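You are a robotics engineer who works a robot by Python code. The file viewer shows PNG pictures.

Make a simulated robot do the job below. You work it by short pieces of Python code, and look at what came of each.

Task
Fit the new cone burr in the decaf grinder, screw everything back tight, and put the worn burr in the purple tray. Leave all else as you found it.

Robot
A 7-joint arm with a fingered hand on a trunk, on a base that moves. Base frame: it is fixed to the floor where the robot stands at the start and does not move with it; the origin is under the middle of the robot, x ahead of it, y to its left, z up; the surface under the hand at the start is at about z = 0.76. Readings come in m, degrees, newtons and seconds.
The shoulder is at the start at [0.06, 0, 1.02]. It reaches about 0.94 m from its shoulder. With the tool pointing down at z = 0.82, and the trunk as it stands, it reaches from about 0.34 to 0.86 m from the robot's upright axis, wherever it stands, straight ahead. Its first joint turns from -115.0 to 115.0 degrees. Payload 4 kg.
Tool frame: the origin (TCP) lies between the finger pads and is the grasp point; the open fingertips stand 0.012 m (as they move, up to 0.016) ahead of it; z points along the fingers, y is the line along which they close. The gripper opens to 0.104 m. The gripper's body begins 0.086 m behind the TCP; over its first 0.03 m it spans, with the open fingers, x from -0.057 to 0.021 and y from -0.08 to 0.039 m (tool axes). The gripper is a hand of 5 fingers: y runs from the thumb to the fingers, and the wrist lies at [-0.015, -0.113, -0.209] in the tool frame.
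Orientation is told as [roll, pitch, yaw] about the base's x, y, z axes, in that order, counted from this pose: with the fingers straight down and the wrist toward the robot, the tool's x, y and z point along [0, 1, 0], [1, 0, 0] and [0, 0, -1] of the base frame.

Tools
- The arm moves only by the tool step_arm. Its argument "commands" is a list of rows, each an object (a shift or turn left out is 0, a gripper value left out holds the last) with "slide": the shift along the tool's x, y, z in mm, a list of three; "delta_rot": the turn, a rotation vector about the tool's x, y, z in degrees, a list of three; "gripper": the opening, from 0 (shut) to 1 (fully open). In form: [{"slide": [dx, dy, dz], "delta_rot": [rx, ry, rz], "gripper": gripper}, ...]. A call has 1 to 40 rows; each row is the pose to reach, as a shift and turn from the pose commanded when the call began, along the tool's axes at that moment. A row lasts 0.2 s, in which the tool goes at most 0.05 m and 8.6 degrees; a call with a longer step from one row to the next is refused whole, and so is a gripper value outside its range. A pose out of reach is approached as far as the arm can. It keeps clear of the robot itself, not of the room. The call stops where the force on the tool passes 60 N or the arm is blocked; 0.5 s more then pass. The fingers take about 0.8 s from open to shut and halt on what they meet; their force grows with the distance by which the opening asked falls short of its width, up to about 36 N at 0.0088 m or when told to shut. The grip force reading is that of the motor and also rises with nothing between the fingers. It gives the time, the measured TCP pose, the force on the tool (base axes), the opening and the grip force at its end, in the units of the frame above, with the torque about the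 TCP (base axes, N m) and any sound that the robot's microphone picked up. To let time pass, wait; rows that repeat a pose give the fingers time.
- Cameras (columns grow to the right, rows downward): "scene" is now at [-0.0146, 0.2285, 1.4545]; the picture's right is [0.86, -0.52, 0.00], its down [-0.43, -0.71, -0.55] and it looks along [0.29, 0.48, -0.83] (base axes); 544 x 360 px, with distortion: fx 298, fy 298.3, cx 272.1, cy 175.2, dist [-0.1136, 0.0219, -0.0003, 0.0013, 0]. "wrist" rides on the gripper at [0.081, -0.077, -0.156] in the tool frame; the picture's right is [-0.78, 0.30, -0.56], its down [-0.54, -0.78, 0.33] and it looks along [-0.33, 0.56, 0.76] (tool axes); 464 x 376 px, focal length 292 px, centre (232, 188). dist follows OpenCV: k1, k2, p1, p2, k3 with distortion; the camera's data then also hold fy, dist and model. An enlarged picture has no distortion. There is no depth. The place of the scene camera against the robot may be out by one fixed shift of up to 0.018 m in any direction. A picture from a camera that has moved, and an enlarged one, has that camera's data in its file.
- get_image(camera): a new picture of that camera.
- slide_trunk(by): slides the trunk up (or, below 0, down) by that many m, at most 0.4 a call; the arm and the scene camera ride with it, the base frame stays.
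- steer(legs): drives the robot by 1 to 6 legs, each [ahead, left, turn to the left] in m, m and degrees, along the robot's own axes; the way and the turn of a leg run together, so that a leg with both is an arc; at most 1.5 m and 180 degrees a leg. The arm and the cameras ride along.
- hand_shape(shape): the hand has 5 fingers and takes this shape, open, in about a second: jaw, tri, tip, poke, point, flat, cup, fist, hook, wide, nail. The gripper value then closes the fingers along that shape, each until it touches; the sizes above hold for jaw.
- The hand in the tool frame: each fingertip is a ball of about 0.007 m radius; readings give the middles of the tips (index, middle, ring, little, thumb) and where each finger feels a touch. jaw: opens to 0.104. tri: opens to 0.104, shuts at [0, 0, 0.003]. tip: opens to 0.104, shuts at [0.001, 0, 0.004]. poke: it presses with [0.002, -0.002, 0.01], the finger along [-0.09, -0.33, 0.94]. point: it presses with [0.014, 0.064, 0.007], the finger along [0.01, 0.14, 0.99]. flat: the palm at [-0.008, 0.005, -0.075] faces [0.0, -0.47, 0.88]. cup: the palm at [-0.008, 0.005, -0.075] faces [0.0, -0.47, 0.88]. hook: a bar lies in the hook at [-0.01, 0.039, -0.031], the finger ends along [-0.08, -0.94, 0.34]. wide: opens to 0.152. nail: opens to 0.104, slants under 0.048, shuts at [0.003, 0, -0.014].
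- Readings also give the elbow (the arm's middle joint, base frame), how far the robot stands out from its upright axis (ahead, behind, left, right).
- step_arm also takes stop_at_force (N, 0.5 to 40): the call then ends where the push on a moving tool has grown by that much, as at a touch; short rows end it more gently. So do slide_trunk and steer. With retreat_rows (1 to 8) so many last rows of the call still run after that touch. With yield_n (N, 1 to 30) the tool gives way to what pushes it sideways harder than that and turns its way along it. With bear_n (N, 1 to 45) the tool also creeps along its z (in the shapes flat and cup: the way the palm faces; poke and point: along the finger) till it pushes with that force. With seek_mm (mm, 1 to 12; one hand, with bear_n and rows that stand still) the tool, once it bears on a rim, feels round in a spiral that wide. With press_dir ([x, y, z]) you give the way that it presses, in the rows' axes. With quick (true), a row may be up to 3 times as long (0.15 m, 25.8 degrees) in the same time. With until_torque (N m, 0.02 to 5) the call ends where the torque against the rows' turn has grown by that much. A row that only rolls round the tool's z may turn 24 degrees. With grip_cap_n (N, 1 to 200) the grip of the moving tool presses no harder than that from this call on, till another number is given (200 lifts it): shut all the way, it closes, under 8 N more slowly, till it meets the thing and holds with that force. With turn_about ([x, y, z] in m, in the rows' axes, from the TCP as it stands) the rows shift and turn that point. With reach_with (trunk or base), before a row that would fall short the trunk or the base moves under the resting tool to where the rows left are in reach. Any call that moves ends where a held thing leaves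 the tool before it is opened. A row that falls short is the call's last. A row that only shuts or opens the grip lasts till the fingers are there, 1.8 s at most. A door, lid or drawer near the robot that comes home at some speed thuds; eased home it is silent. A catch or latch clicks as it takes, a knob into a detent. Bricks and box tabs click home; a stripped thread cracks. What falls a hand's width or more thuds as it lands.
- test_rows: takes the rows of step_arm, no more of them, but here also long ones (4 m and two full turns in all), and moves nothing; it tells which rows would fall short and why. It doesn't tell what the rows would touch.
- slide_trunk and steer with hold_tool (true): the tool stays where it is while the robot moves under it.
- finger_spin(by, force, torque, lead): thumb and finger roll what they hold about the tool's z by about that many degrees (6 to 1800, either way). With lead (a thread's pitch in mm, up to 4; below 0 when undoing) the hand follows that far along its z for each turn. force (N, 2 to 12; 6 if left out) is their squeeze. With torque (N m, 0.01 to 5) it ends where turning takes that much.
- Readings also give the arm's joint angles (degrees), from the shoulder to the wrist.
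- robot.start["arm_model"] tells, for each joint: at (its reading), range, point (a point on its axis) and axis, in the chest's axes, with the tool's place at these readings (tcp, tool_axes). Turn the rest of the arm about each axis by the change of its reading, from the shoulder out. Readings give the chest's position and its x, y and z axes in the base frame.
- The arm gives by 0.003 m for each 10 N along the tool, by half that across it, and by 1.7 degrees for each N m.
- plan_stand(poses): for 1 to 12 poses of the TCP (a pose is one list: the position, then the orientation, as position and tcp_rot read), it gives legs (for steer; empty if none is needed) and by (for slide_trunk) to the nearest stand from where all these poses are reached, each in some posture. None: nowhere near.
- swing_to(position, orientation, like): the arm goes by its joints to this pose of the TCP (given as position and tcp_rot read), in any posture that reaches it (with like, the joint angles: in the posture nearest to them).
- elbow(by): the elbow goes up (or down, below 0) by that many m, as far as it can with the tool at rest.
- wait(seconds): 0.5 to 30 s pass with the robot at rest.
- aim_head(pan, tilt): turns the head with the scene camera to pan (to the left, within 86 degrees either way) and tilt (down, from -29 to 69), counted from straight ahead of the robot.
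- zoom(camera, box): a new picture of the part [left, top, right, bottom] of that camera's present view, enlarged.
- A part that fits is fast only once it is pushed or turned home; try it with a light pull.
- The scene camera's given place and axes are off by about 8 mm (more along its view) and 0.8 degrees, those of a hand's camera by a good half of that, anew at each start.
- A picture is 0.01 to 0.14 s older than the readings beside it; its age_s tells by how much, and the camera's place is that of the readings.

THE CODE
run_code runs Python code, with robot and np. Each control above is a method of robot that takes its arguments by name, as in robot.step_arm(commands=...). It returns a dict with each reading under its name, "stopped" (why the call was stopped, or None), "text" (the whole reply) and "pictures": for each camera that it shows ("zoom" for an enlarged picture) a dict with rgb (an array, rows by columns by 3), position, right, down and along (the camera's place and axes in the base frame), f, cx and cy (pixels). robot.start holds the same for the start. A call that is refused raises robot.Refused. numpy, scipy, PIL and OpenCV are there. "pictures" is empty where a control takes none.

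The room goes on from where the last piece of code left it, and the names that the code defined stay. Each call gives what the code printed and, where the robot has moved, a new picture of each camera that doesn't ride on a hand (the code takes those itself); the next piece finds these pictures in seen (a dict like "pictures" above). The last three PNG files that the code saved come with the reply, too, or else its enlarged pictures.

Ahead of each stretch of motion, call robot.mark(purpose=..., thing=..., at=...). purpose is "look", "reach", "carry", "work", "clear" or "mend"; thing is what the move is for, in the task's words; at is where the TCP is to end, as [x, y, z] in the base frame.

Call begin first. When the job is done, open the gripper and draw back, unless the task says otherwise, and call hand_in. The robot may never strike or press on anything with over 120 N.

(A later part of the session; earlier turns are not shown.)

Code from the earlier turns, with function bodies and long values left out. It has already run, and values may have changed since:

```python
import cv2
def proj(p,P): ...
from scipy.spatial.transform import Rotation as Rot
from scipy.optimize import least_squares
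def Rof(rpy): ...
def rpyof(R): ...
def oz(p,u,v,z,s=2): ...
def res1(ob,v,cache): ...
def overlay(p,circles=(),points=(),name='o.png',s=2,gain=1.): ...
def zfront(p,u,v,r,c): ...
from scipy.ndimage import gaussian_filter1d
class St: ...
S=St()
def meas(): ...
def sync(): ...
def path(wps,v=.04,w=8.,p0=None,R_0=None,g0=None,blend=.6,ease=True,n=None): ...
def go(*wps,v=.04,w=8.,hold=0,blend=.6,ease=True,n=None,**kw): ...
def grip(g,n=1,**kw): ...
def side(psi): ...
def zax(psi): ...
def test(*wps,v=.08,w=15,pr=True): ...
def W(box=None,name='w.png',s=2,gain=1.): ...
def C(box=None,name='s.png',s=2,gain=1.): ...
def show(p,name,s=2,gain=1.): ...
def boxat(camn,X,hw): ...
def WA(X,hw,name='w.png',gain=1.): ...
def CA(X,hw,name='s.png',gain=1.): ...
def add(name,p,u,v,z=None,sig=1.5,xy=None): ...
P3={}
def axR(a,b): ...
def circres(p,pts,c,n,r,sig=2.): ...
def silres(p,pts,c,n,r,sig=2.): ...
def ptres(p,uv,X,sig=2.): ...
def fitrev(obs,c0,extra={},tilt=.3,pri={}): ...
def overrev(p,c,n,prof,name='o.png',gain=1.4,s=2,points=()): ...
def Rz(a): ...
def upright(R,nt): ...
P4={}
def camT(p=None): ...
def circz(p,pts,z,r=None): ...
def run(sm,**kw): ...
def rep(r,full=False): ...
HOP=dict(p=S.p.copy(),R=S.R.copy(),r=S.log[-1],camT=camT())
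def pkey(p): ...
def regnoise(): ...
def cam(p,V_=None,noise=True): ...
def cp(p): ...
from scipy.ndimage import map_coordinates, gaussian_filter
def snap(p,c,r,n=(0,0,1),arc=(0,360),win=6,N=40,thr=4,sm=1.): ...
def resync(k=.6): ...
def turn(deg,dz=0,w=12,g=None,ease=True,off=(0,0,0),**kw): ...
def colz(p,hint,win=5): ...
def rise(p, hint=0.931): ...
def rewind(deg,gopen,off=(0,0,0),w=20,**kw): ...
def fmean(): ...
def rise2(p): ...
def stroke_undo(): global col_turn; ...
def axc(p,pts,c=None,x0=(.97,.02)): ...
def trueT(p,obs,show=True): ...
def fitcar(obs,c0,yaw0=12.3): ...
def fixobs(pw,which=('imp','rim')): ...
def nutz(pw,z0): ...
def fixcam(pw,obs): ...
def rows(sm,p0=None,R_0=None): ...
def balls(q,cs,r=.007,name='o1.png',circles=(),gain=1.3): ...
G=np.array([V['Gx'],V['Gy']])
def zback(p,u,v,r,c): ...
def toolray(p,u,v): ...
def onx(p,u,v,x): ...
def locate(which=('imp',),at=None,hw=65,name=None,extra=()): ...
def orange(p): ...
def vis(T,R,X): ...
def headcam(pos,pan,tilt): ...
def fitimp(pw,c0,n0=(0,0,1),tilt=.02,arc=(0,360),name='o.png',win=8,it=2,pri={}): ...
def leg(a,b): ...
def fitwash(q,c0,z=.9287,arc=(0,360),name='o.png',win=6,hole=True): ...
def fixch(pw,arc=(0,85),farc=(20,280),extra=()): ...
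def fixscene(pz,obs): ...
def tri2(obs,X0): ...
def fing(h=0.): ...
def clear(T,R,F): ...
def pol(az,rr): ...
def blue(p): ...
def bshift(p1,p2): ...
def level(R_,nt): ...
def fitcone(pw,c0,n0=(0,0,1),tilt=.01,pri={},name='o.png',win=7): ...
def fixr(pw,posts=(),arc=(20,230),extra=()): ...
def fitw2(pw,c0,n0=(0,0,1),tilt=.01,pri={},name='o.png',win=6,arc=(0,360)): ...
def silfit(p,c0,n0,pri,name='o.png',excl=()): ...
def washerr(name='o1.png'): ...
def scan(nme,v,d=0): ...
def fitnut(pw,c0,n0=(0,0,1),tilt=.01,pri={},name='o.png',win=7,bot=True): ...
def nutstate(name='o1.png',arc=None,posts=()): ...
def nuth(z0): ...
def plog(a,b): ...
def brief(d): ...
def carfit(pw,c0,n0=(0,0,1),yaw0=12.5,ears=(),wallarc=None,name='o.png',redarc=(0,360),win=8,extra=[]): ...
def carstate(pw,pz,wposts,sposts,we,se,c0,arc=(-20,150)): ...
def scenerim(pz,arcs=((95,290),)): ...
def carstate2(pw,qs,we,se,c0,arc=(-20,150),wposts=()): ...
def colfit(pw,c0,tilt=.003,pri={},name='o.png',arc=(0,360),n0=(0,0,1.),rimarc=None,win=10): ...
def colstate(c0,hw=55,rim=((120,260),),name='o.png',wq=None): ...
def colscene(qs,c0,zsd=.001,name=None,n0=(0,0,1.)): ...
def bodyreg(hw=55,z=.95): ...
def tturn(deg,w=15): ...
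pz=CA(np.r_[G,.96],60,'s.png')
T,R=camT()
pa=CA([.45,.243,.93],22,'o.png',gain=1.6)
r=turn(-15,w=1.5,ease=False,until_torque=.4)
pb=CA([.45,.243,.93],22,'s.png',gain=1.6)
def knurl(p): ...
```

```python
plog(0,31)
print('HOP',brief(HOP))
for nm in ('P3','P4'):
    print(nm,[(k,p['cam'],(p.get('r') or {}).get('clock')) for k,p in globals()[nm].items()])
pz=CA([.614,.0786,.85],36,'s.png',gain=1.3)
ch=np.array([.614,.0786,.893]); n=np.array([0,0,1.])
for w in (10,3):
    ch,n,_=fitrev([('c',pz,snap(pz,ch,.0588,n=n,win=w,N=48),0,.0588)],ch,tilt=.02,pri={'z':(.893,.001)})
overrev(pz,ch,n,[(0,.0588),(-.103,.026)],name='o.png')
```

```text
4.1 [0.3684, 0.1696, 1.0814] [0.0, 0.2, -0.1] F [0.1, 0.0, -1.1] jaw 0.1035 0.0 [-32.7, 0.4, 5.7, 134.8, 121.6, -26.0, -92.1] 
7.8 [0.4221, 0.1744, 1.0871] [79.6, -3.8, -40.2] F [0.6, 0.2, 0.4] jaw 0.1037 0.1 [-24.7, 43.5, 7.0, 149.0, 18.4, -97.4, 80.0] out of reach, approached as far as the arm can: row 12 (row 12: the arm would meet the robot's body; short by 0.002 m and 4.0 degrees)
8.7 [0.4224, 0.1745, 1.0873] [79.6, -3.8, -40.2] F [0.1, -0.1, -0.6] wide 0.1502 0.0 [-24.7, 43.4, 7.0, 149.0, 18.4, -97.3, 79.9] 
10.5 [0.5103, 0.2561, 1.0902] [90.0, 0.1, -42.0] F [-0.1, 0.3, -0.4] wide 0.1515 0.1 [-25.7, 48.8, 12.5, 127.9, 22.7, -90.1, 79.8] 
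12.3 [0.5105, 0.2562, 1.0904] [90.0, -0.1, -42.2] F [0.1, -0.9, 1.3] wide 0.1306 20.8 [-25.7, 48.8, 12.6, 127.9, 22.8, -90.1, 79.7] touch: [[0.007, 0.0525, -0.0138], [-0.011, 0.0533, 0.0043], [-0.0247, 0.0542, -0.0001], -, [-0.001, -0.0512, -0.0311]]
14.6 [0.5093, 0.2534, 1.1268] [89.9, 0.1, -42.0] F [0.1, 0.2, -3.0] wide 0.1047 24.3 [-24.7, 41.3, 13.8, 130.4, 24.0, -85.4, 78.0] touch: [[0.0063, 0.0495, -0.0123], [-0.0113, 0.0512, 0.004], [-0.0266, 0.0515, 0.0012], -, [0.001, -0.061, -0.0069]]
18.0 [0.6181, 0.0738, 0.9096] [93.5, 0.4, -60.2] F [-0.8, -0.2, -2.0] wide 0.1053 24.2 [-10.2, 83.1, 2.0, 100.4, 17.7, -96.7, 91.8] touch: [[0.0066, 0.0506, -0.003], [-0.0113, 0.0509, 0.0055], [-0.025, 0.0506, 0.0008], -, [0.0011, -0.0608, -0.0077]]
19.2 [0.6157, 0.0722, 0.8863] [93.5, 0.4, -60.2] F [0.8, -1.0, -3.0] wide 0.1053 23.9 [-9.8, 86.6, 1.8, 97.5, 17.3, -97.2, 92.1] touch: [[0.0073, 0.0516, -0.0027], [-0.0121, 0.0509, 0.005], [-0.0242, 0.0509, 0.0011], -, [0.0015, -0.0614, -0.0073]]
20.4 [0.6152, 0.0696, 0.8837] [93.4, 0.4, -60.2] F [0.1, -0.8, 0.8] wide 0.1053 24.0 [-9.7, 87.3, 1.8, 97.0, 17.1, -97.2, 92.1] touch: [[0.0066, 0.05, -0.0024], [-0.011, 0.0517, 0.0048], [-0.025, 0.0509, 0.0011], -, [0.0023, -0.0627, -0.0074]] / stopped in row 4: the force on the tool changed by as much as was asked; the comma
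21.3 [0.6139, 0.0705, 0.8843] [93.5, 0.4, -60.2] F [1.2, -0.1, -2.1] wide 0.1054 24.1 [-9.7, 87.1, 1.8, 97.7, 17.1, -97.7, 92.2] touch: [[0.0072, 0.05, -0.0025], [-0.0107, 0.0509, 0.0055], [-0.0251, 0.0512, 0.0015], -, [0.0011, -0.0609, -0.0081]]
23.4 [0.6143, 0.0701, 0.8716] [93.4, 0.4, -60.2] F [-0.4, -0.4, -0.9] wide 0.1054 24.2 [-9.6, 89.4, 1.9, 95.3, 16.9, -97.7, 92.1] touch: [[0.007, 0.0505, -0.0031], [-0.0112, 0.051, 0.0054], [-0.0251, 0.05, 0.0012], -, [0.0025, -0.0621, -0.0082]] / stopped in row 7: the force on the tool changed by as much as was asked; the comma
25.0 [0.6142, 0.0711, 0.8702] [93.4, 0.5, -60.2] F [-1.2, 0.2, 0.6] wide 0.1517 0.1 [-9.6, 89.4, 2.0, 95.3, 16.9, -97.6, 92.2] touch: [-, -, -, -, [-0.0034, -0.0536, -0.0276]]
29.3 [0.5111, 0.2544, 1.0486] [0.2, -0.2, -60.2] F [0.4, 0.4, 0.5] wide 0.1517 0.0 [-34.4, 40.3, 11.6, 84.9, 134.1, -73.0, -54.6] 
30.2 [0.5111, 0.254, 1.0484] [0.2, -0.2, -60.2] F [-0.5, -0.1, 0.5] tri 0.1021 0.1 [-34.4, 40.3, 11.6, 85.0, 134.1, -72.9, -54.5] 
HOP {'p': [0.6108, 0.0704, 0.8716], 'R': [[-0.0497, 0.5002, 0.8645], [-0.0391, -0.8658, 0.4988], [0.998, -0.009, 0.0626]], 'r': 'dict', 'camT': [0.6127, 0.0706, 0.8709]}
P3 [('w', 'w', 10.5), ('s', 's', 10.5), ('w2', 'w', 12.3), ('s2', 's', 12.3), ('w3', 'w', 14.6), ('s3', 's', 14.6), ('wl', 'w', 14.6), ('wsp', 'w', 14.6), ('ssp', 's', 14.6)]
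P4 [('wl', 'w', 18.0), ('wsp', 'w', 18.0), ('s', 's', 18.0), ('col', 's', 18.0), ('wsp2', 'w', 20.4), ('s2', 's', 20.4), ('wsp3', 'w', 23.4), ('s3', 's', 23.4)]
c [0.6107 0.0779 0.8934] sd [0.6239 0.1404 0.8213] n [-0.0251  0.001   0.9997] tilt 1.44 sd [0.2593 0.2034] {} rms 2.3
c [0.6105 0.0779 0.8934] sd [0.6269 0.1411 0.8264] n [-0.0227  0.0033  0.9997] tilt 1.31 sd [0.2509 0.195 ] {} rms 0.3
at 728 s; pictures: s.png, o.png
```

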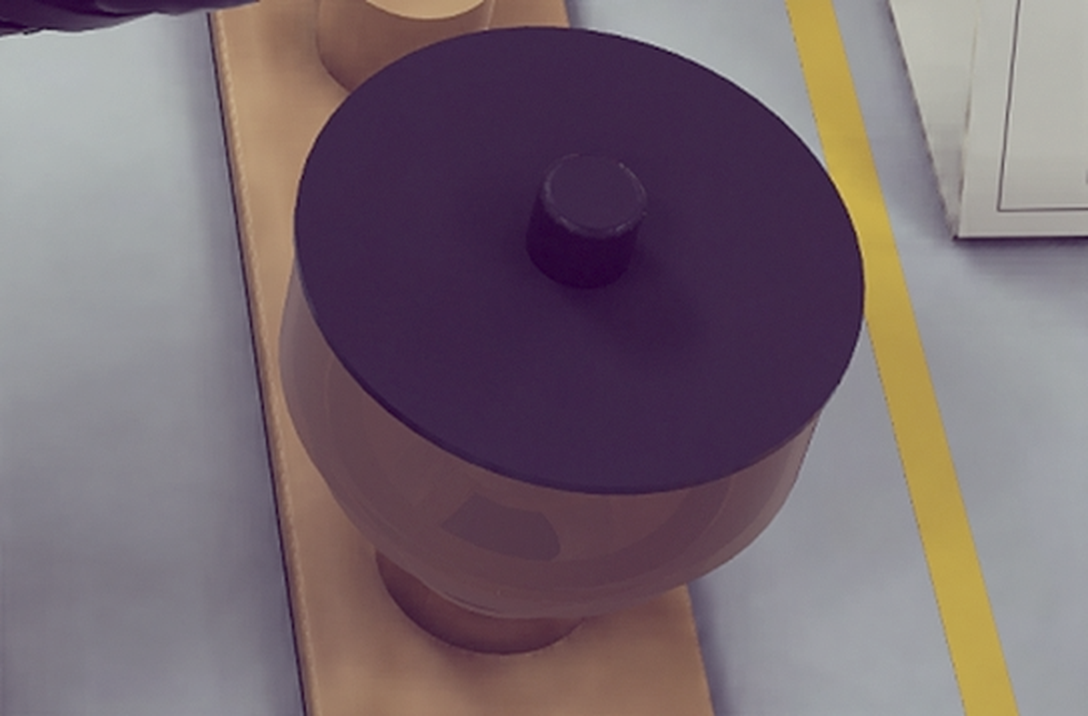

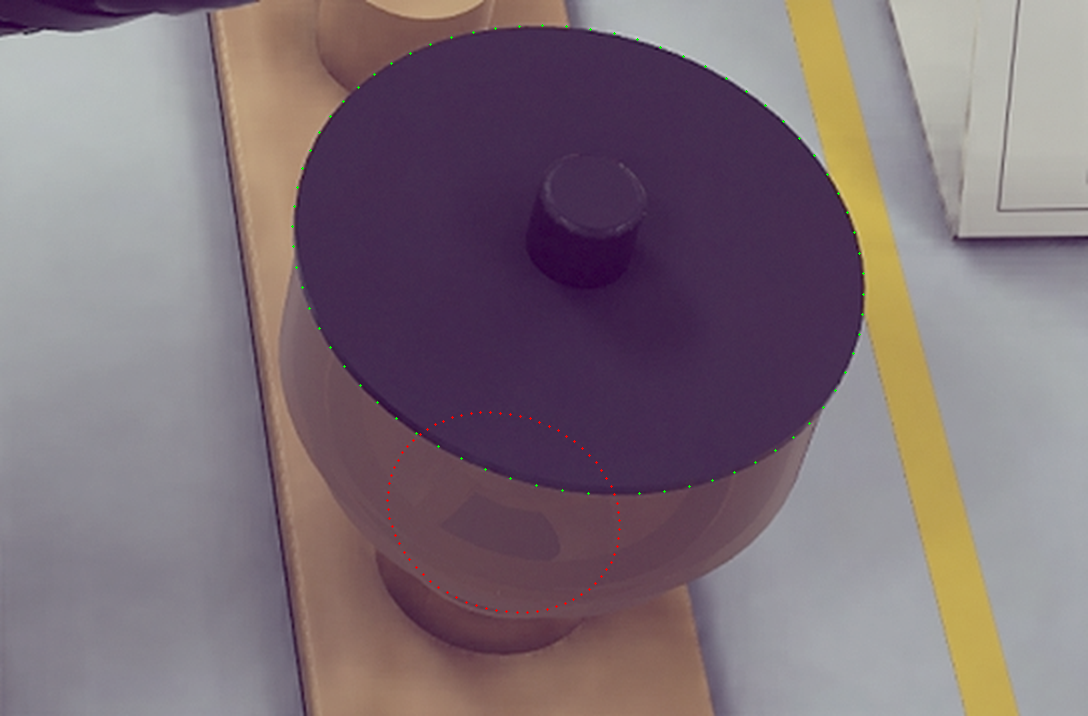

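```python
pj=CA([.455,-.05,.80],30,'s.png')
show(P4['s3'],'o.png',2,1.3); show(P3['w2'],'w.png',2,1.2)
print(robot.start['arm_model'] if not isinstance(robot.start['arm_model'],str) else robot.start['arm_model'][:1500])
for l in S.log:
    if 10<l['clock']<26: print(l['clock'],l['fingertips'])
```

```text
{'at': [-34.01, 0.22, 4.34, 134.79, 121.72, -26.04, -92.23], 'range': [[-112.0, 112.0], [-18.0, 155.0], [-147.0, 147.0], [2.0, 152.0], [-164.0, 164.0], [-115.0, 115.0], [-172.0, 172.0]], 'point': [[0.0596, -0.0009, -0.0999], [0.0595, -0.001, 0.0001], [0.0598, -0.0009, 0.1051], [0.0604, -0.0006, 0.3501], [0.1226, 0.0486, 0.271], [0.2546, 0.1532, 0.1029], [0.2967, 0.1533, 0.047]], 'axis': [[0.0005, 0.001, -1.0], [-0.5594, 0.8289, 0.0006], [0.0027, 0.0011, 1.0], [-0.6205, 0.7842, 0.0008], [0.5547, 0.4396, -0.7065], [0.7978, -0.0397, 0.6016], [0.6021, 0.0011, -0.7984]], 'slides': [False, False, False, False, False, False, False], 'tcp': [0.3681, 0.1685, -0.1063], 'tool_axes': [[0.0, 1.0, 0.0013], [1.0, 0.0, 0.0004], [0.0004, 0.0013, -1.0]]}
10.5 [[0.0054, 0.0828, -0.0141], [-0.0114, 0.0833, -0.0131], [-0.0283, 0.0832, -0.0164], [-0.0446, 0.0761, -0.0363], [-0.0004, -0.0835, -0.0147]]
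12.3 [[0.0064, 0.0632, -0.0004], [-0.0107, 0.0595, 0.0041], [-0.0278, 0.0587, -0.0009], [-0.0425, 0.0561, -0.0181], [-0.0004, -0.0835, -0.0147]]
14.6 [[0.0072, 0.0546, 0.0036], [-0.0111, 0.0546, 0.0042], [-0.0276, 0.0541, 0.0012], [-0.0436, 0.0587, -0.0199], [0.0019, -0.0669, -0.0024]]
18.0 [[0.0054, 0.0551, 0.0041], [-0.0111, 0.0546, 0.0042], [-0.0276, 0.0541, 0.0012], [-0.0436, 0.0587, -0.0199], [0.0019, -0.0669, -0.0024]]
19.2 [[0.0054, 0.0551, 0.0041], [-0.0111, 0.0546, 0.0042], [-0.0276, 0.0541, 0.0012], [-0.0436, 0.0587, -0.0199], [0.0019, -0.0669, -0.0024]]
20.4 [[0.0073, 0.0545, 0.003], [-0.011, 0.0555, 0.006], [-0.0274, 0.0541, 0.0016], [-0.0436, 0.0587, -0.0199], [0.0013, -0.0666, -0.0025]]
21.3 [[0.0073, 0.0545, 0.003], [-0.011, 0.0555, 0.006], [-0.0281, 0.0543, 0.0012], [-0.0436, 0.0587, -0.0199], [0.0013, -0.0671, -0.0014]]
23.4 [[0.0073, 0.0545, 0.003], [-0.011, 0.0555, 0.006], [-0.0271, 0.0543, 0.0016], [-0.0436, 0.0587, -0.0199], [0.0019, -0.0667, -0.0016]]
25.0 [[0.0056, 0.0818, -0.0137], [-0.0106, 0.0836, -0.0125], [-0.0273, 0.0829, -0.0172], [-0.0452, 0.0761, -0.0345], [-0.0023, -0.0831, -0.0154]]
at 728 s; pictures: s.png, o.png, w.png
```

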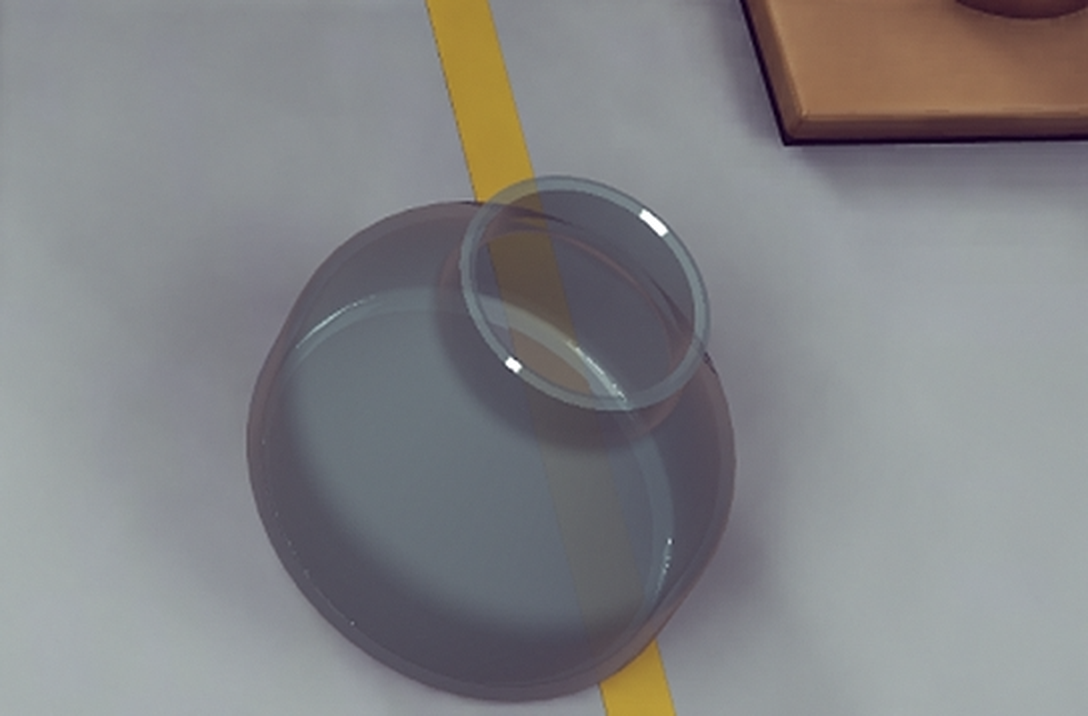

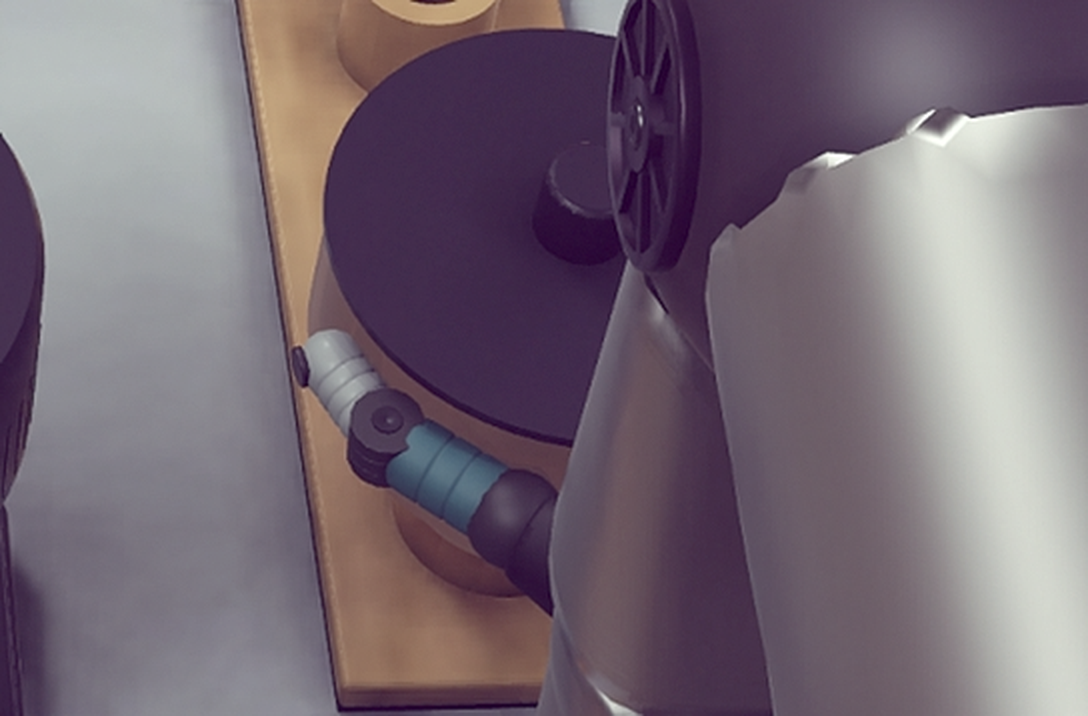

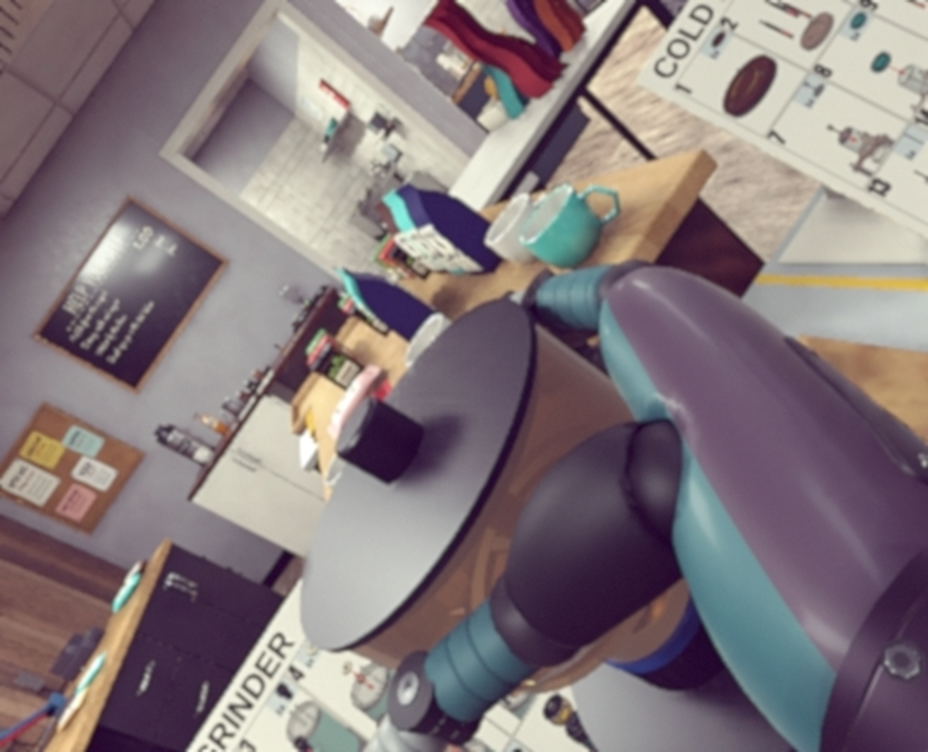

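```python
q=cp(pj)
for z in (.761,.77,.78): print('base',z,oz(q,466,497,z))
for z in (.82,.83,.84,.85,.86): print('top',z,oz(q,586,293,z),np.linalg.norm(oz(q,586,293,z)-oz(q,708,315,z)))
AM=robot.start['arm_model']
def fk(qj,r=None,pts=False):
    r=r or S.r; Cp=np.array(r['chest position']); CR_=np.array(r['chest axes']).T
    R_=np.eye(3); t=np.zeros(3); P=[]
    for i in range(7):
        a=np.array(AM['axis'][i]); a/=np.linalg.norm(a); p=np.array(AM['point'][i]); P.append(Cp+CR_@(R_@p+t))
        Ri=Rot.from_rotvec(a*np.radians(qj[i]-AM['at'][i])).as_matrix(); t=t+R_@(p-Ri@p); R_=R_@Ri
    T_=Cp+CR_@(R_@np.array(AM['tcp'])+t); Rt_=CR_@R_@np.array(AM['tool_axes']).T
    U,_,Vt=np.linalg.svd(Rt_); return (T_,U@Vt,np.array(P)) if pts else (T_,U@Vt)
T_,R_=fk(S.r['joint angles']); print(T_,rpyof(R_),S.r['position'],S.r['tcp_rot'])
def ik(p,R,q0,wq=.002):
    lo,hi=np.array(AM['range']).T
    f=lambda x: np.r_[(fk(x)[0]-p)*1000,Rot.from_matrix(fk(x)[1]@R.T).as_rotvec()*200,(x-q0)*wq]
    s=least_squares(f,np.clip(q0,lo+.1,hi-.1),bounds=(lo,hi)); return s.x,np.abs(s.fun[:6]).max()
HA=np.array([.612,.078])
for psi in (15,20,25,30):
    Rs=side(psi); Pg=np.r_[HA,.871]-Rs@[0,-.004,.006]
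    for back,up in ((0,0),(.04,0),(.05,.1)):
        x,e=ik(Pg-back*Rs[:,2]+[0,0,up],Rs,np.array([-9.6,89.4,2,95.3,16.9,-97.6,92.2])); print(psi,back,up,x.round(0),round(e,2))
for psi in (40,44,48):
    Rs=side(psi); Pg=np.r_[G,1.09]-Rs@[0,-.006,.004]
    for back,up in ((0,0),(0,.04),(.06,0)):
        x,e=ik(Pg-back*Rs[:,2]+[0,0,up],Rs,np.array([-25.7,48.8,12.5,127.9,22.7,-90.1,79.8])); print(psi,back,up,x.round(0),round(e,2))
```

```text
base 0.761 [ 0.4446 -0.0483  0.761 ]
base 0.77 [ 0.4405 -0.0461  0.77  ]
base 0.78 [ 0.436  -0.0435  0.78  ]
top 0.82 [ 0.458  -0.0547  0.82  ] 0.020489019134366064
top 0.83 [ 0.4529 -0.0519  0.83  ] 0.020236204448764148
top 0.84 [ 0.4479 -0.0491  0.84  ] 0.01998338976316223
top 0.85 [ 0.4429 -0.0463  0.85  ] 0.01973057507756034
top 0.86 [ 0.4378 -0.0435  0.86  ] 0.019477760391958393
[0.5059 0.2559 0.9992] [ 0.0252 -0.1247 57.2419] [0.5077, 0.2569, 0.999] [0.0, -0.1, 57.0]
15 0 0 [-10.  89.  11.  95.  33. -99.  83.] 0.0
15 0.04 0 [ -10.   90.   11.  101.   33. -105.   86.] 0.0
15 0.05 0.1 [  -9.   73.   12.  116.   36. -104.   86.] 0.0
20 0 0 [-10.  88.   8.  97.  28. -98.  85.] 0.0
20 0.04 0 [  -9.   89.    7.  102.   27. -104.   89.] 0.0
20 0.05 0.1 [  -9.   73.    8.  118.   29. -103.   88.] 0.0
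25 0 0 [-10.  88.   5.  98.  23. -97.  88.] 0.0
25 0.04 0 [  -9.   89.    4.  103.   22. -103.   91.] 0.0
25 0.05 0.1 [  -9.   72.    4.  119.   23. -102.   91.] 0.0
30 0 0 [-10.  88.   1.  98.  17. -97.  91.] 0.0
30 0.04 0 [  -9.   89.   -0.  104.   16. -102.   94.] 0.0
30 0.05 0.1 [  -8.   72.   -0.  119.   16. -101.   94.] 0.0
40 0 0 [-27.  50.  16. 127.  34. -94.  78.] 0.0
40 0 0.04 [-27.  42.  17. 130.  36. -89.  75.] 0.0
40 0.06 0 [ -27.   51.   16.  137.   35. -102.   84.] 0.0
44 0 0 [-26.  50.  14. 129.  28. -93.  80.] 0.0
44 0 0.04 [-26.  41.  15. 131.  30. -87.  77.] 0.0
44 0.06 0 [ -25.   50.   13.  138.   27. -101.   85.] 0.0
48 0 0 [-25.  49.  12. 130.  22. -92.  81.] 0.0
48 0 0.04 [-24.  41.  13. 132.  23. -86.  79.] 0.0
48 0.06 0 [ -23.   50.   10.  139.   19. -100.   86.] 0.0
at 728 s; pictures: none, as the robot has not moved
```

```python
PSI=17; Rs=side(PSI); Pg=np.r_[HA,.871]-Rs@[0,-.004,.006]
q0,e=ik(np.array([.507,.245,1.07]),Rof([0,0,50]),np.array(S.r['joint angles'])); print(q0.round(0),e)
Ppre=Pg-.05*Rs[:,2]+[0,0,.11]
q1,e=ik(Ppre,Rs,np.array([-9,73,10,117,33,-104,87.])); print(q1.round(0),e,Ppre)
box=np.array([[x,y,z] for x in (-.058,.024) for y in (-.068,0,.074) for z in (-.129,-.06,.011)]+[[.081,-.077,-.156]])
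for t in np.linspace(0,1,11):
    T_,R_,P_=fk(q0+(q1-q0)*t,pts=True); B_=T_+box@R_.T
    dg=np.hypot(np.maximum(np.linalg.norm(B_[:,:2]-G,axis=1)-.063,0),np.maximum(B_[:,2]-1.008,0)).min()
    dh=np.hypot(np.maximum(np.linalg.norm(B_[:,:2]-HA,axis=1)-.06,0),np.maximum(B_[:,2]-.912,0)).min()
    print(round(t,1),T_.round(3),rpyof(R_).round(0),'wrist',P_[5].round(2),'elbow',P_[3].round(2),'clear',round(dg,3),round(dh,3))
```

```text
[  1.  26.  27. 107.  21.  17. -48.] 5.1966501741360777e-05
[  -9.   71.   11.  118.   33. -103.   86.] 3.998982224588822e-06 [0.5596 0.0578 0.981 ]
0.0 [0.507 0.245 1.07 ] [ 0. -0. 50.] wrist [0.45 0.15 1.28] elbow [0.22 0.   1.51] clear 0.051 0.163
0.1 [0.533 0.245 1.044] [ 6. -4. 33.] wrist [0.45 0.15 1.24] elbow [0.25 0.   1.49] clear 0.023 0.133
0.2 [0.557 0.239 1.02 ] [13. -6. 16.] wrist [0.45 0.14 1.21] elbow [0.27 0.01 1.48] clear 0.0 0.101
0.3 [0.579 0.227 0.998] [20. -8. -0.] wrist [0.44 0.14 1.17] elbow [0.29 0.01 1.46] clear 0.0 0.07
0.4 [0.596 0.208 0.979] [ 28.  -9. -16.] wrist [0.43 0.14 1.14] elbow [0.31 0.02 1.44] clear 0.0 0.041
0.5 [0.608 0.184 0.965] [ 37.  -9. -31.] wrist [0.42 0.13 1.1 ] elbow [0.33 0.02 1.42] clear 0.0 0.015
0.6 [0.613 0.156 0.956] [ 46.  -8. -44.] wrist [0.41 0.13 1.07] elbow [0.35 0.03 1.4 ] clear 0.009 0.0
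0.7 [0.611 0.128 0.954] [ 56.  -7. -55.] wrist [0.39 0.13 1.04] elbow [0.36 0.04 1.38] clear 0.029 0.0
0.8 [0.601 0.1   0.957] [ 67.  -5. -64.] wrist [0.37 0.12 1.01] elbow [0.37 0.04 1.36] clear 0.049 0.0
0.9 [0.584 0.076 0.967] [ 78.  -3. -70.] wrist [0.35 0.11 0.99] elbow [0.39 0.05 1.33] clear 0.064 0.0
1.0 [0.56  0.058 0.981] [ 90.  -0. -73.] wrist [0.33 0.11 0.97] elbow [0.39 0.06 1.31] clear 0.072 0.011
at 728 s; pictures: none, as the robot has not moved
```

```python
resync(1.)
p0=S.p.copy(); Ppre=Pg-.045*Rs[:,2]+[0,0,.085]
wps=[(p0+[0,0,.03],[0,0,55],.85),((.512,.235,1.07),[5,-3,38],.95),((.535,.17,1.085),[28,-8,-12],1.),((.555,.10,1.06),[60,-6,-56],1.),((.562,.062,1.005),[85,0,-71],1.),(Ppre,Rs,1.)]
Rg_=side(44); PG2=np.r_[G,1.09]-Rg_@[0,-.006,.004]
rest=[(Pg-.03*Rs[:,2],Rs),(Pg,Rs),(Pg+[0,0,.27],side(25)),(PG2+[0,0,.045],Rg_),(PG2,Rg_),(PG2-.07*Rg_[:,2],Rg_)]
sm,t=test(*wps,*rest,v=.08,w=15)
qq=np.array(S.r['joint angles'])
for k,(p_,R_,g_) in enumerate(path(wps,.035,8)):
    qq,e=ik(p_,R_,qq,wq=.01); B_=p_+box@R_.T
    dg=np.hypot(np.maximum(np.linalg.norm(B_[:,:2]-G,axis=1)-.063,0),np.maximum(B_[:,2]-1.008,0)).min()
    dh=np.hypot(np.maximum(np.linalg.norm(B_[:,:2]-HA,axis=1)-.06,0),np.maximum(B_[:,2]-.912,0)).min()
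    print(k,p_.round(3),qq.round(0),round(dg,3),round(dh,3))
```

```text
resync d(mm) [-1.9414  1.6982 -2.8553] rot [ 0.28 -0.08 -0.04]
20 every row is in reach

0 [0.508 0.255 1.015] [  4.  36.  31. 107.  21.  11. -57.] 0.0 0.116
1 [0.509 0.249 1.04 ] [  4.  32.  30. 108.  23.  12. -53.] 0.02 0.135
2 [0.511 0.241 1.058] [  5.  28.  29. 110.  27.  11. -48.] 0.036 0.149
3 [0.513 0.231 1.069] [  6.  26.  30. 112.  30.   8. -45.] 0.047 0.155
4 [0.517 0.222 1.073] [ 11.  25.  34. 114.  34.   4. -43.] 0.052 0.152
5 [0.52  0.212 1.075] [ 16.  25.  38. 117.  36.  -1. -40.] 0.054 0.149
6 [0.524 0.202 1.078] [ 21.  26.  43. 119.  38.  -6. -36.] 0.057 0.146
7 [0.527 0.193 1.08 ] [ 25.  26.  47. 121.  39. -11. -31.] 0.059 0.144
8 [0.53  0.183 1.082] [ 27.  27.  49. 123.  40. -16. -26.] 0.063 0.142
9 [0.534 0.173 1.084] [ 29.  27.  51. 124.  40. -21. -20.] 0.066 0.14
10 [0.537 0.163 1.082] [ 32.  30.  54. 126.  38. -28. -13.] 0.066 0.135
11 [0.54  0.152 1.079] [ 34.  34.  56. 129.  34. -37.  -6.] 0.062 0.127
12 [0.543 0.142 1.075] [ 34.  38.  57. 131.  31. -46.   1.] 0.058 0.12
13 [0.546 0.131 1.071] [ 34.  42.  57. 132.  29. -55.   7.] 0.055 0.112
14 [0.549 0.12  1.067] [ 33.  46.  56. 133.  28. -64.  13.] 0.053 0.105
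15 [0.552 0.109 1.063] [ 31.  50.  55. 133.  27. -72.  19.] 0.051 0.098
16 [0.555 0.099 1.056] [ 30.  55.  53. 132.  25. -80.  25.] 0.051 0.088
17 [0.557 0.088 1.043] [ 28.  62.  50. 131.  19. -89.  32.] 0.054 0.073
18 [0.559 0.078 1.028] [ 26.  69.  46. 129.  13. -97.  38.] 0.058 0.057
19 [0.561 0.068 1.012] [  25.   76.   43.  125.    8. -104.   44.] 0.064 0.041
20 [0.563 0.062 0.988] [  23.   82.   40.  121.    3. -110.   49.] 0.068 0.018
21 [0.564 0.06  0.966] [  22.   87.   38.  116.    1. -112.   52.] 0.071 0.0
22 [0.564 0.059 0.956] [  21.   89.   37.  114.   -0. -113.   53.] 0.072 0.0
at 728 s; pictures: scene
```

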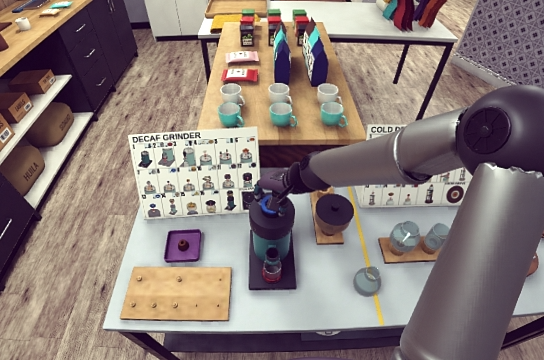

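```python
robot.mark(purpose='clear',thing='collar',at=[.508,.255,1.03])
grip(.8)
Ppre=Pg-.045*Rs[:,2]+[0,0,.094]; wps[-1]=(Ppre,Rs,1.)
robot.mark(purpose='reach',thing='hopper',at=Pg.tolist())
r=go(*wps,v=.035,w=8); assert not r['stopped'] and 'out of reach' not in r['text']
r=rep(robot.hand_shape(shape='wide')); S.g=1
T,R=camT(); print(T,rpyof(R),S.p,r['elbow'])
pw=WA(np.r_[HA,.87],120,'w.png',gain=1.2); pz=CA(np.r_[G,.96],60,'s.png')
```

```text
clock 729.8 | posit [0.5074, 0.2569, 0.9995] | tcp_r [0.0, -0.1, 55.8] | force [0.7, -0.6, 0.0] | momen [0.02, -0.01, 0.03] | openi 0.0852 | gripp 0.1 | joint [4.5, 38.5, 32.0, 107.2, 20.1, 9.0, -58.1]
    mean force: [0.1, 0.11, -0.03]
    joints allow a turn about the tool's z of: [220.0, -180.0]
    stops so far: 1
clock 735.8 | posit [0.5621, 0.0598, 0.9654] | tcp_r [90.2, 0.0, -74.1] | force [1.6, 0.0, -0.1] | momen [0.0, 0.01, 0.01] | openi 0.0974 | gripp 0.1 | joint [21.0, 88.1, 37.9, 115.6, 1.6, -114.7, 52.9]
    joints allow a turn about the tool's z of: [220.0, -90.0]
    stops so far: 1
clock 736.7 | posit [0.562, 0.0598, 0.9654] | tcp_r [90.2, 0.0, -74.1] | force [-0.6, -0.5, -0.8] | momen [0.01, -0.03, 0.0] | openi 0.1506 | gripp 0.0 | joint [21.0, 88.1, 37.9, 115.6, 1.6, -114.7, 52.9]
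    stops so far: 1
[0.5616 0.0603 0.9652] [ 90.1864  -0.0522 -74.1314] [0.5644 0.0593 0.965 ] [0.396, -0.1201, 1.2053]
at 737 s; pictures: scene, w.png, s.png
```

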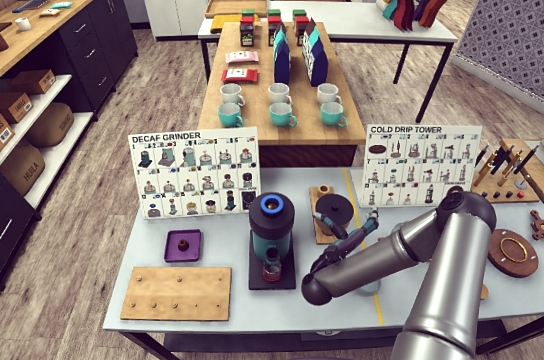

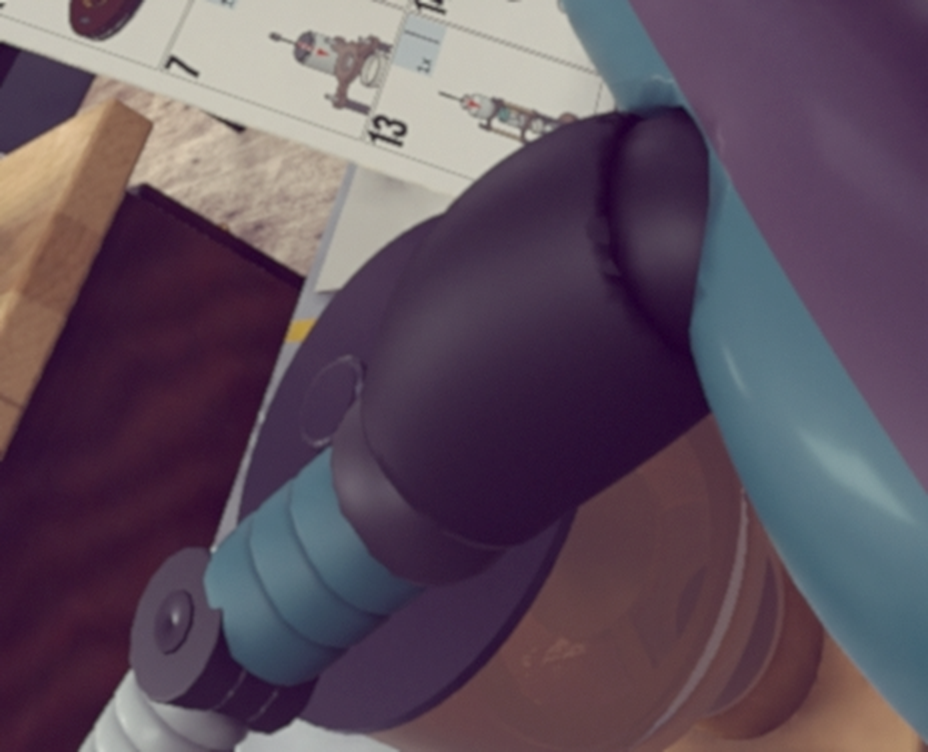

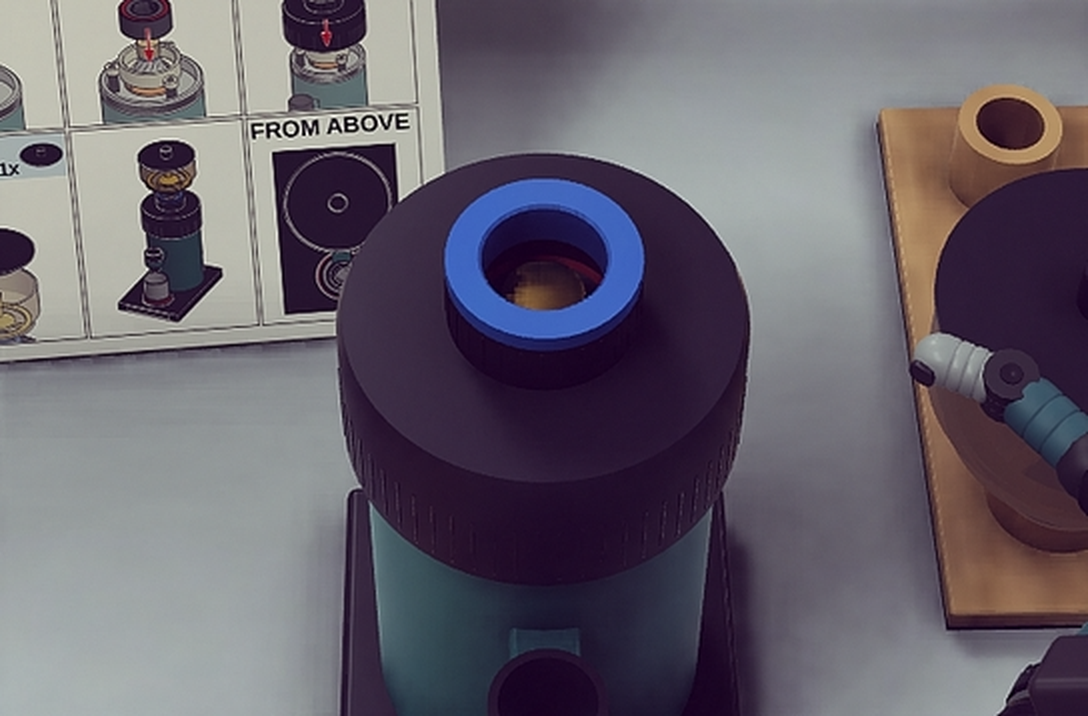

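```python
SEALREF=pz; rise2.h=.9308; print('rise',rise2(pz))
resync(.8)
wps=[(Pg-.034*Rs[:,2]+[0,0,.035],Rs),(Pg-.024*Rs[:,2]+[0,0,.004],Rs),(Pg-.008*Rs[:,2],Rs)]
sm,t=test(*wps,(Pg,Rs),(Pg+[0,0,.27],side(25)),(PG2+[0,0,.045],Rg_),(PG2,Rg_),(PG2-.07*Rg_[:,2],Rg_)); assert 'every row' in t
r=go(*wps,v=.018,w=4); assert not r['stopped'] and 'out of reach' not in r['text']
T,R=camT(); print(T,rpyof(R),S.p,r['elbow'])
pw=WA(np.r_[HA,.875],130,'w.png',gain=1.2); pz=CA(np.r_[HA,.86],45,'s.png',gain=1.3)
```

```text
rise 0.32569152152770986
resync d(mm) [-2.5946  0.7847  0.2885] rot [ 0.03 -0.19 -1.12]
9 every row is in reach

clock 738.7 | posit [0.5983, 0.069, 0.8721] | tcp_r [90.2, -0.1, -73.2] | force [0.5, 0.6, -0.3] | momen [0.02, -0.01, 0.03] | openi 0.1515 | gripp 0.1 | joint [16.3, 99.5, 33.5, 97.1, -1.9, -107.7, 56.5]
    joints allow a turn about the tool's z of: [170.0, -20.0]
    stops so far: 1
[0.5964 0.0696 0.8715] [ 90.2069  -0.08   -73.2201] [0.5998 0.0701 0.871 ] [0.3995, -0.0923, 1.1366]
at 739 s; pictures: scene, w.png, s.png
```

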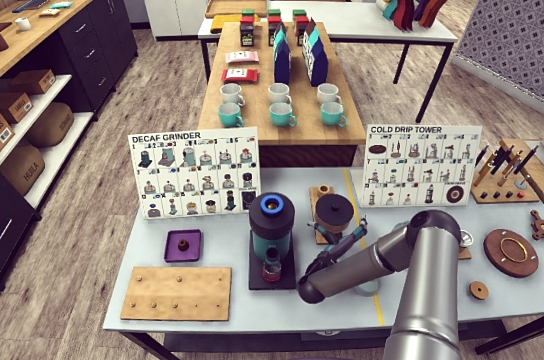

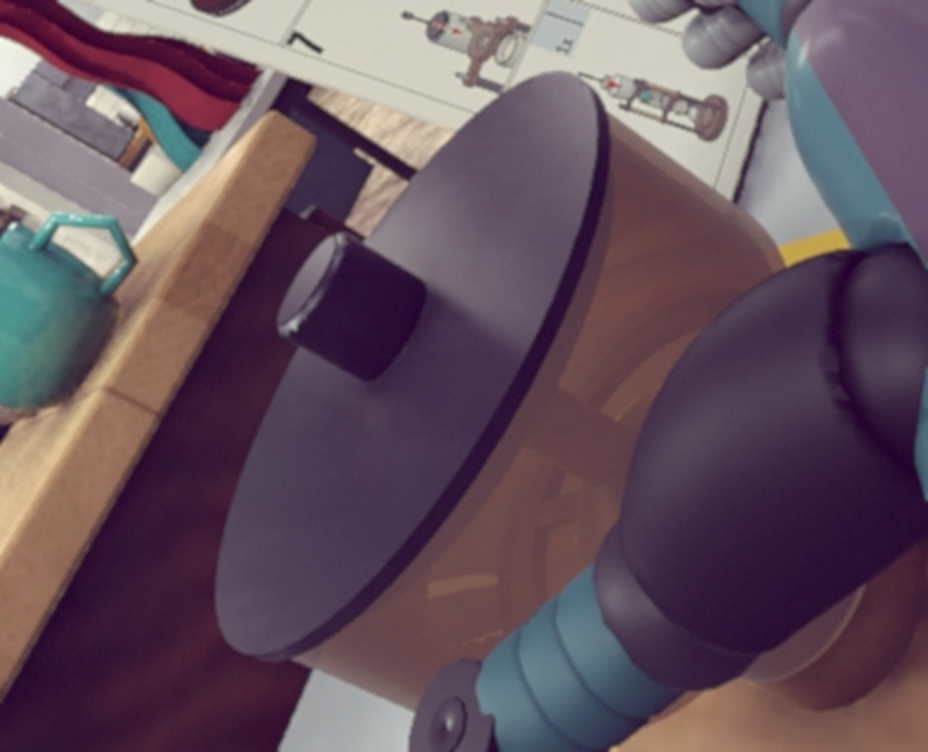

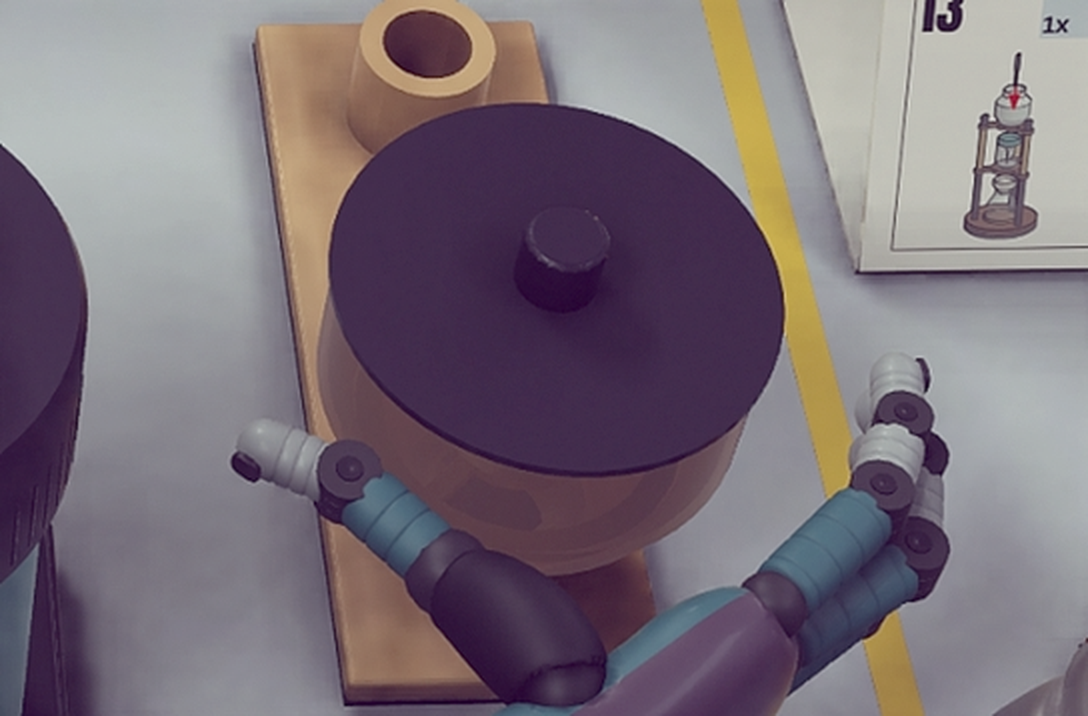

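```python
def lidfit(pw,pz,c0,n0=(0,0,1.),name='o.png',win=9,warc=None,sarc=(-110,70),ret=False):
    c=np.array(c0,float); n=np.array(n0,float); az=np.degrees(np.arctan2(*(np.array(pw['position'])[:2]-c[:2])[::-1]))
    for w in (win,4,2):
        obs=[('c',pw,snap(pw,c,.0588,n=n,win=w,N=40,arc=warc or (az+80,az+280)),0,.0588)]
        if w<5: obs.append(('c',pw,snap(pw,c,.0588,n=n,win=min(w,2),N=24,arc=(az-50,az+60)),0,.0588))
        if pz: obs.append(('c',pz,snap(pz,c,.0588,n=n,win=w,N=24,arc=sarc),0,.0588,4))
        c,n,_=fitrev([o for o in obs if len(o[2])],c,tilt=.1)
    overrev(pw,c,n,[(0,.0588),(-.114,.018),(-.103,.018),(-.045,.0569)],name=name,gain=1.2)
    T,R=camT(pw); print('in tool: lid',(R.T@(c-T)*1000).round(1),'n',(R.T@n).round(4),'spigot',(R.T@(c-.114*n-T)*1000).round(1)); return c,n,T,R
c,n,T,R=lidfit(pw,pz,[.612,.078,.893])
```

```text
c [0.6117 0.0775 0.8925] sd [0.5025 0.2514 0.1681] n [-0.0111  0.0056  0.9999] tilt 0.71 sd [0.1963 0.3179] {} rms 1.65
c [0.6115 0.0773 0.8926] sd [0.3216 0.1332 0.1211] n [-0.0076  0.0018  1.    ] tilt 0.45 sd [0.1048 0.0947] {} rms 0.68
c [0.6114 0.0772 0.8925] sd [0.3227 0.1209 0.1199] n [-0.0053  0.0007  1.    ] tilt 0.31 sd [0.0885 0.0872] {} rms 0.33
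in tool: lid [21.  -3.  16.6] n [ 1.     -0.0008 -0.0013] spigot [-93.   -2.9  16.8]
at 739 s; pictures: o.png
```

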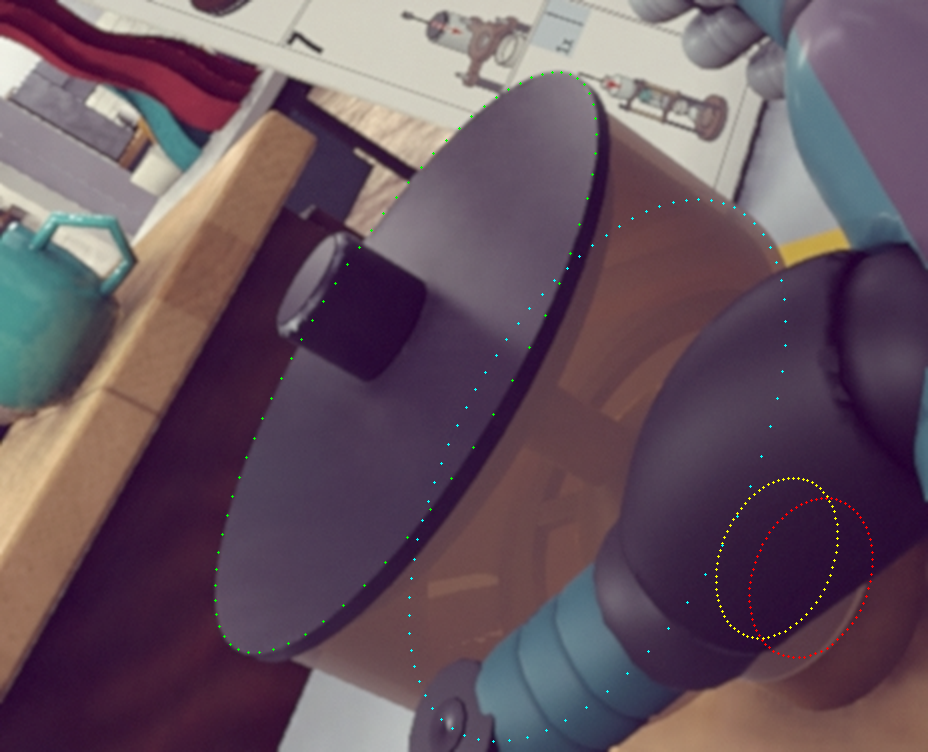

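```python
r=go((S.p+S.R@[-.0005,.0015,.0098],None,.95),v=.006); assert not r['stopped']
r=grip(0,n=2,grip_cap_n=24); print(r['fingertips'])
T,R=camT(); pw=WA(T+[0,0,.005],135,None); pz=CA(np.r_[HA,.86],45,'s.png',gain=1.3)
c,n,T,R=lidfit(pw,pz,c,n,win=12)
```

```text
clock 739.8 | posit [0.6076, 0.0701, 0.8704] | tcp_r [90.2, -0.1, -73.2] | force [-0.4, -0.1, 0.1] | momen [0.0, -0.01, -0.01] | openi 0.1461 | gripp 0.0 | joint [16.0, 99.4, 33.9, 95.5, -1.6, -106.1, 56.2]
    joints allow a turn about the tool's z of: [170.0, -320.0]
    stops so far: 1
clock 742.0 | posit [0.6073, 0.0703, 0.8702] | tcp_r [90.0, 0.0, -73.0] | force [-0.9, 0.7, 0.1] | momen [0.01, 0.03, 0.02] | openi 0.1086 | gripp 24.0 | joint [16.0, 99.5, 33.9, 95.5, -1.6, -106.1, 56.2]
    mean force: [0.04, 0.07, -0.03]
    touch: [[0.0074, 0.0486, -0.0145], [-0.01, 0.053, 0.0049], [-0.0251, 0.0519, 0.001], -, [0.002, -0.0571, -0.004]]
    joints allow a turn about the tool's z of: [170.0, -320.0]
    stops so far: 1
[[0.0064, 0.0577, 0.0027], [-0.0106, 0.0586, 0.0044], [-0.0278, 0.0561, -0.0003], [-0.0431, 0.0536, -0.017], [0.0019, -0.0624, -0.0005]]
c [0.6144 0.0767 0.8925] sd [0.4953 0.213  0.1679] n [ 0.0106 -0.0057  0.9999] tilt 0.69 sd [0.1738 0.3174] {} rms 2.4
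c [0.6143 0.0766 0.8925] sd [0.3375 0.1295 0.1248] n [ 0.0146 -0.0084  0.9999] tilt 0.97 sd [0.0888 0.0876] {} rms 0.58
c [0.6138 0.0765 0.8926] sd [0.3434 0.128  0.1252] n [ 0.0163 -0.0088  0.9998] tilt 1.06 sd [0.0859 0.0891] {} rms 0.32
in tool: lid [22.7 -2.7  8.9] n [0.9998 0.0134 0.0144] spigot [-91.2  -4.3   7.2]
at 742 s; pictures: scene, s.png, o.png
```

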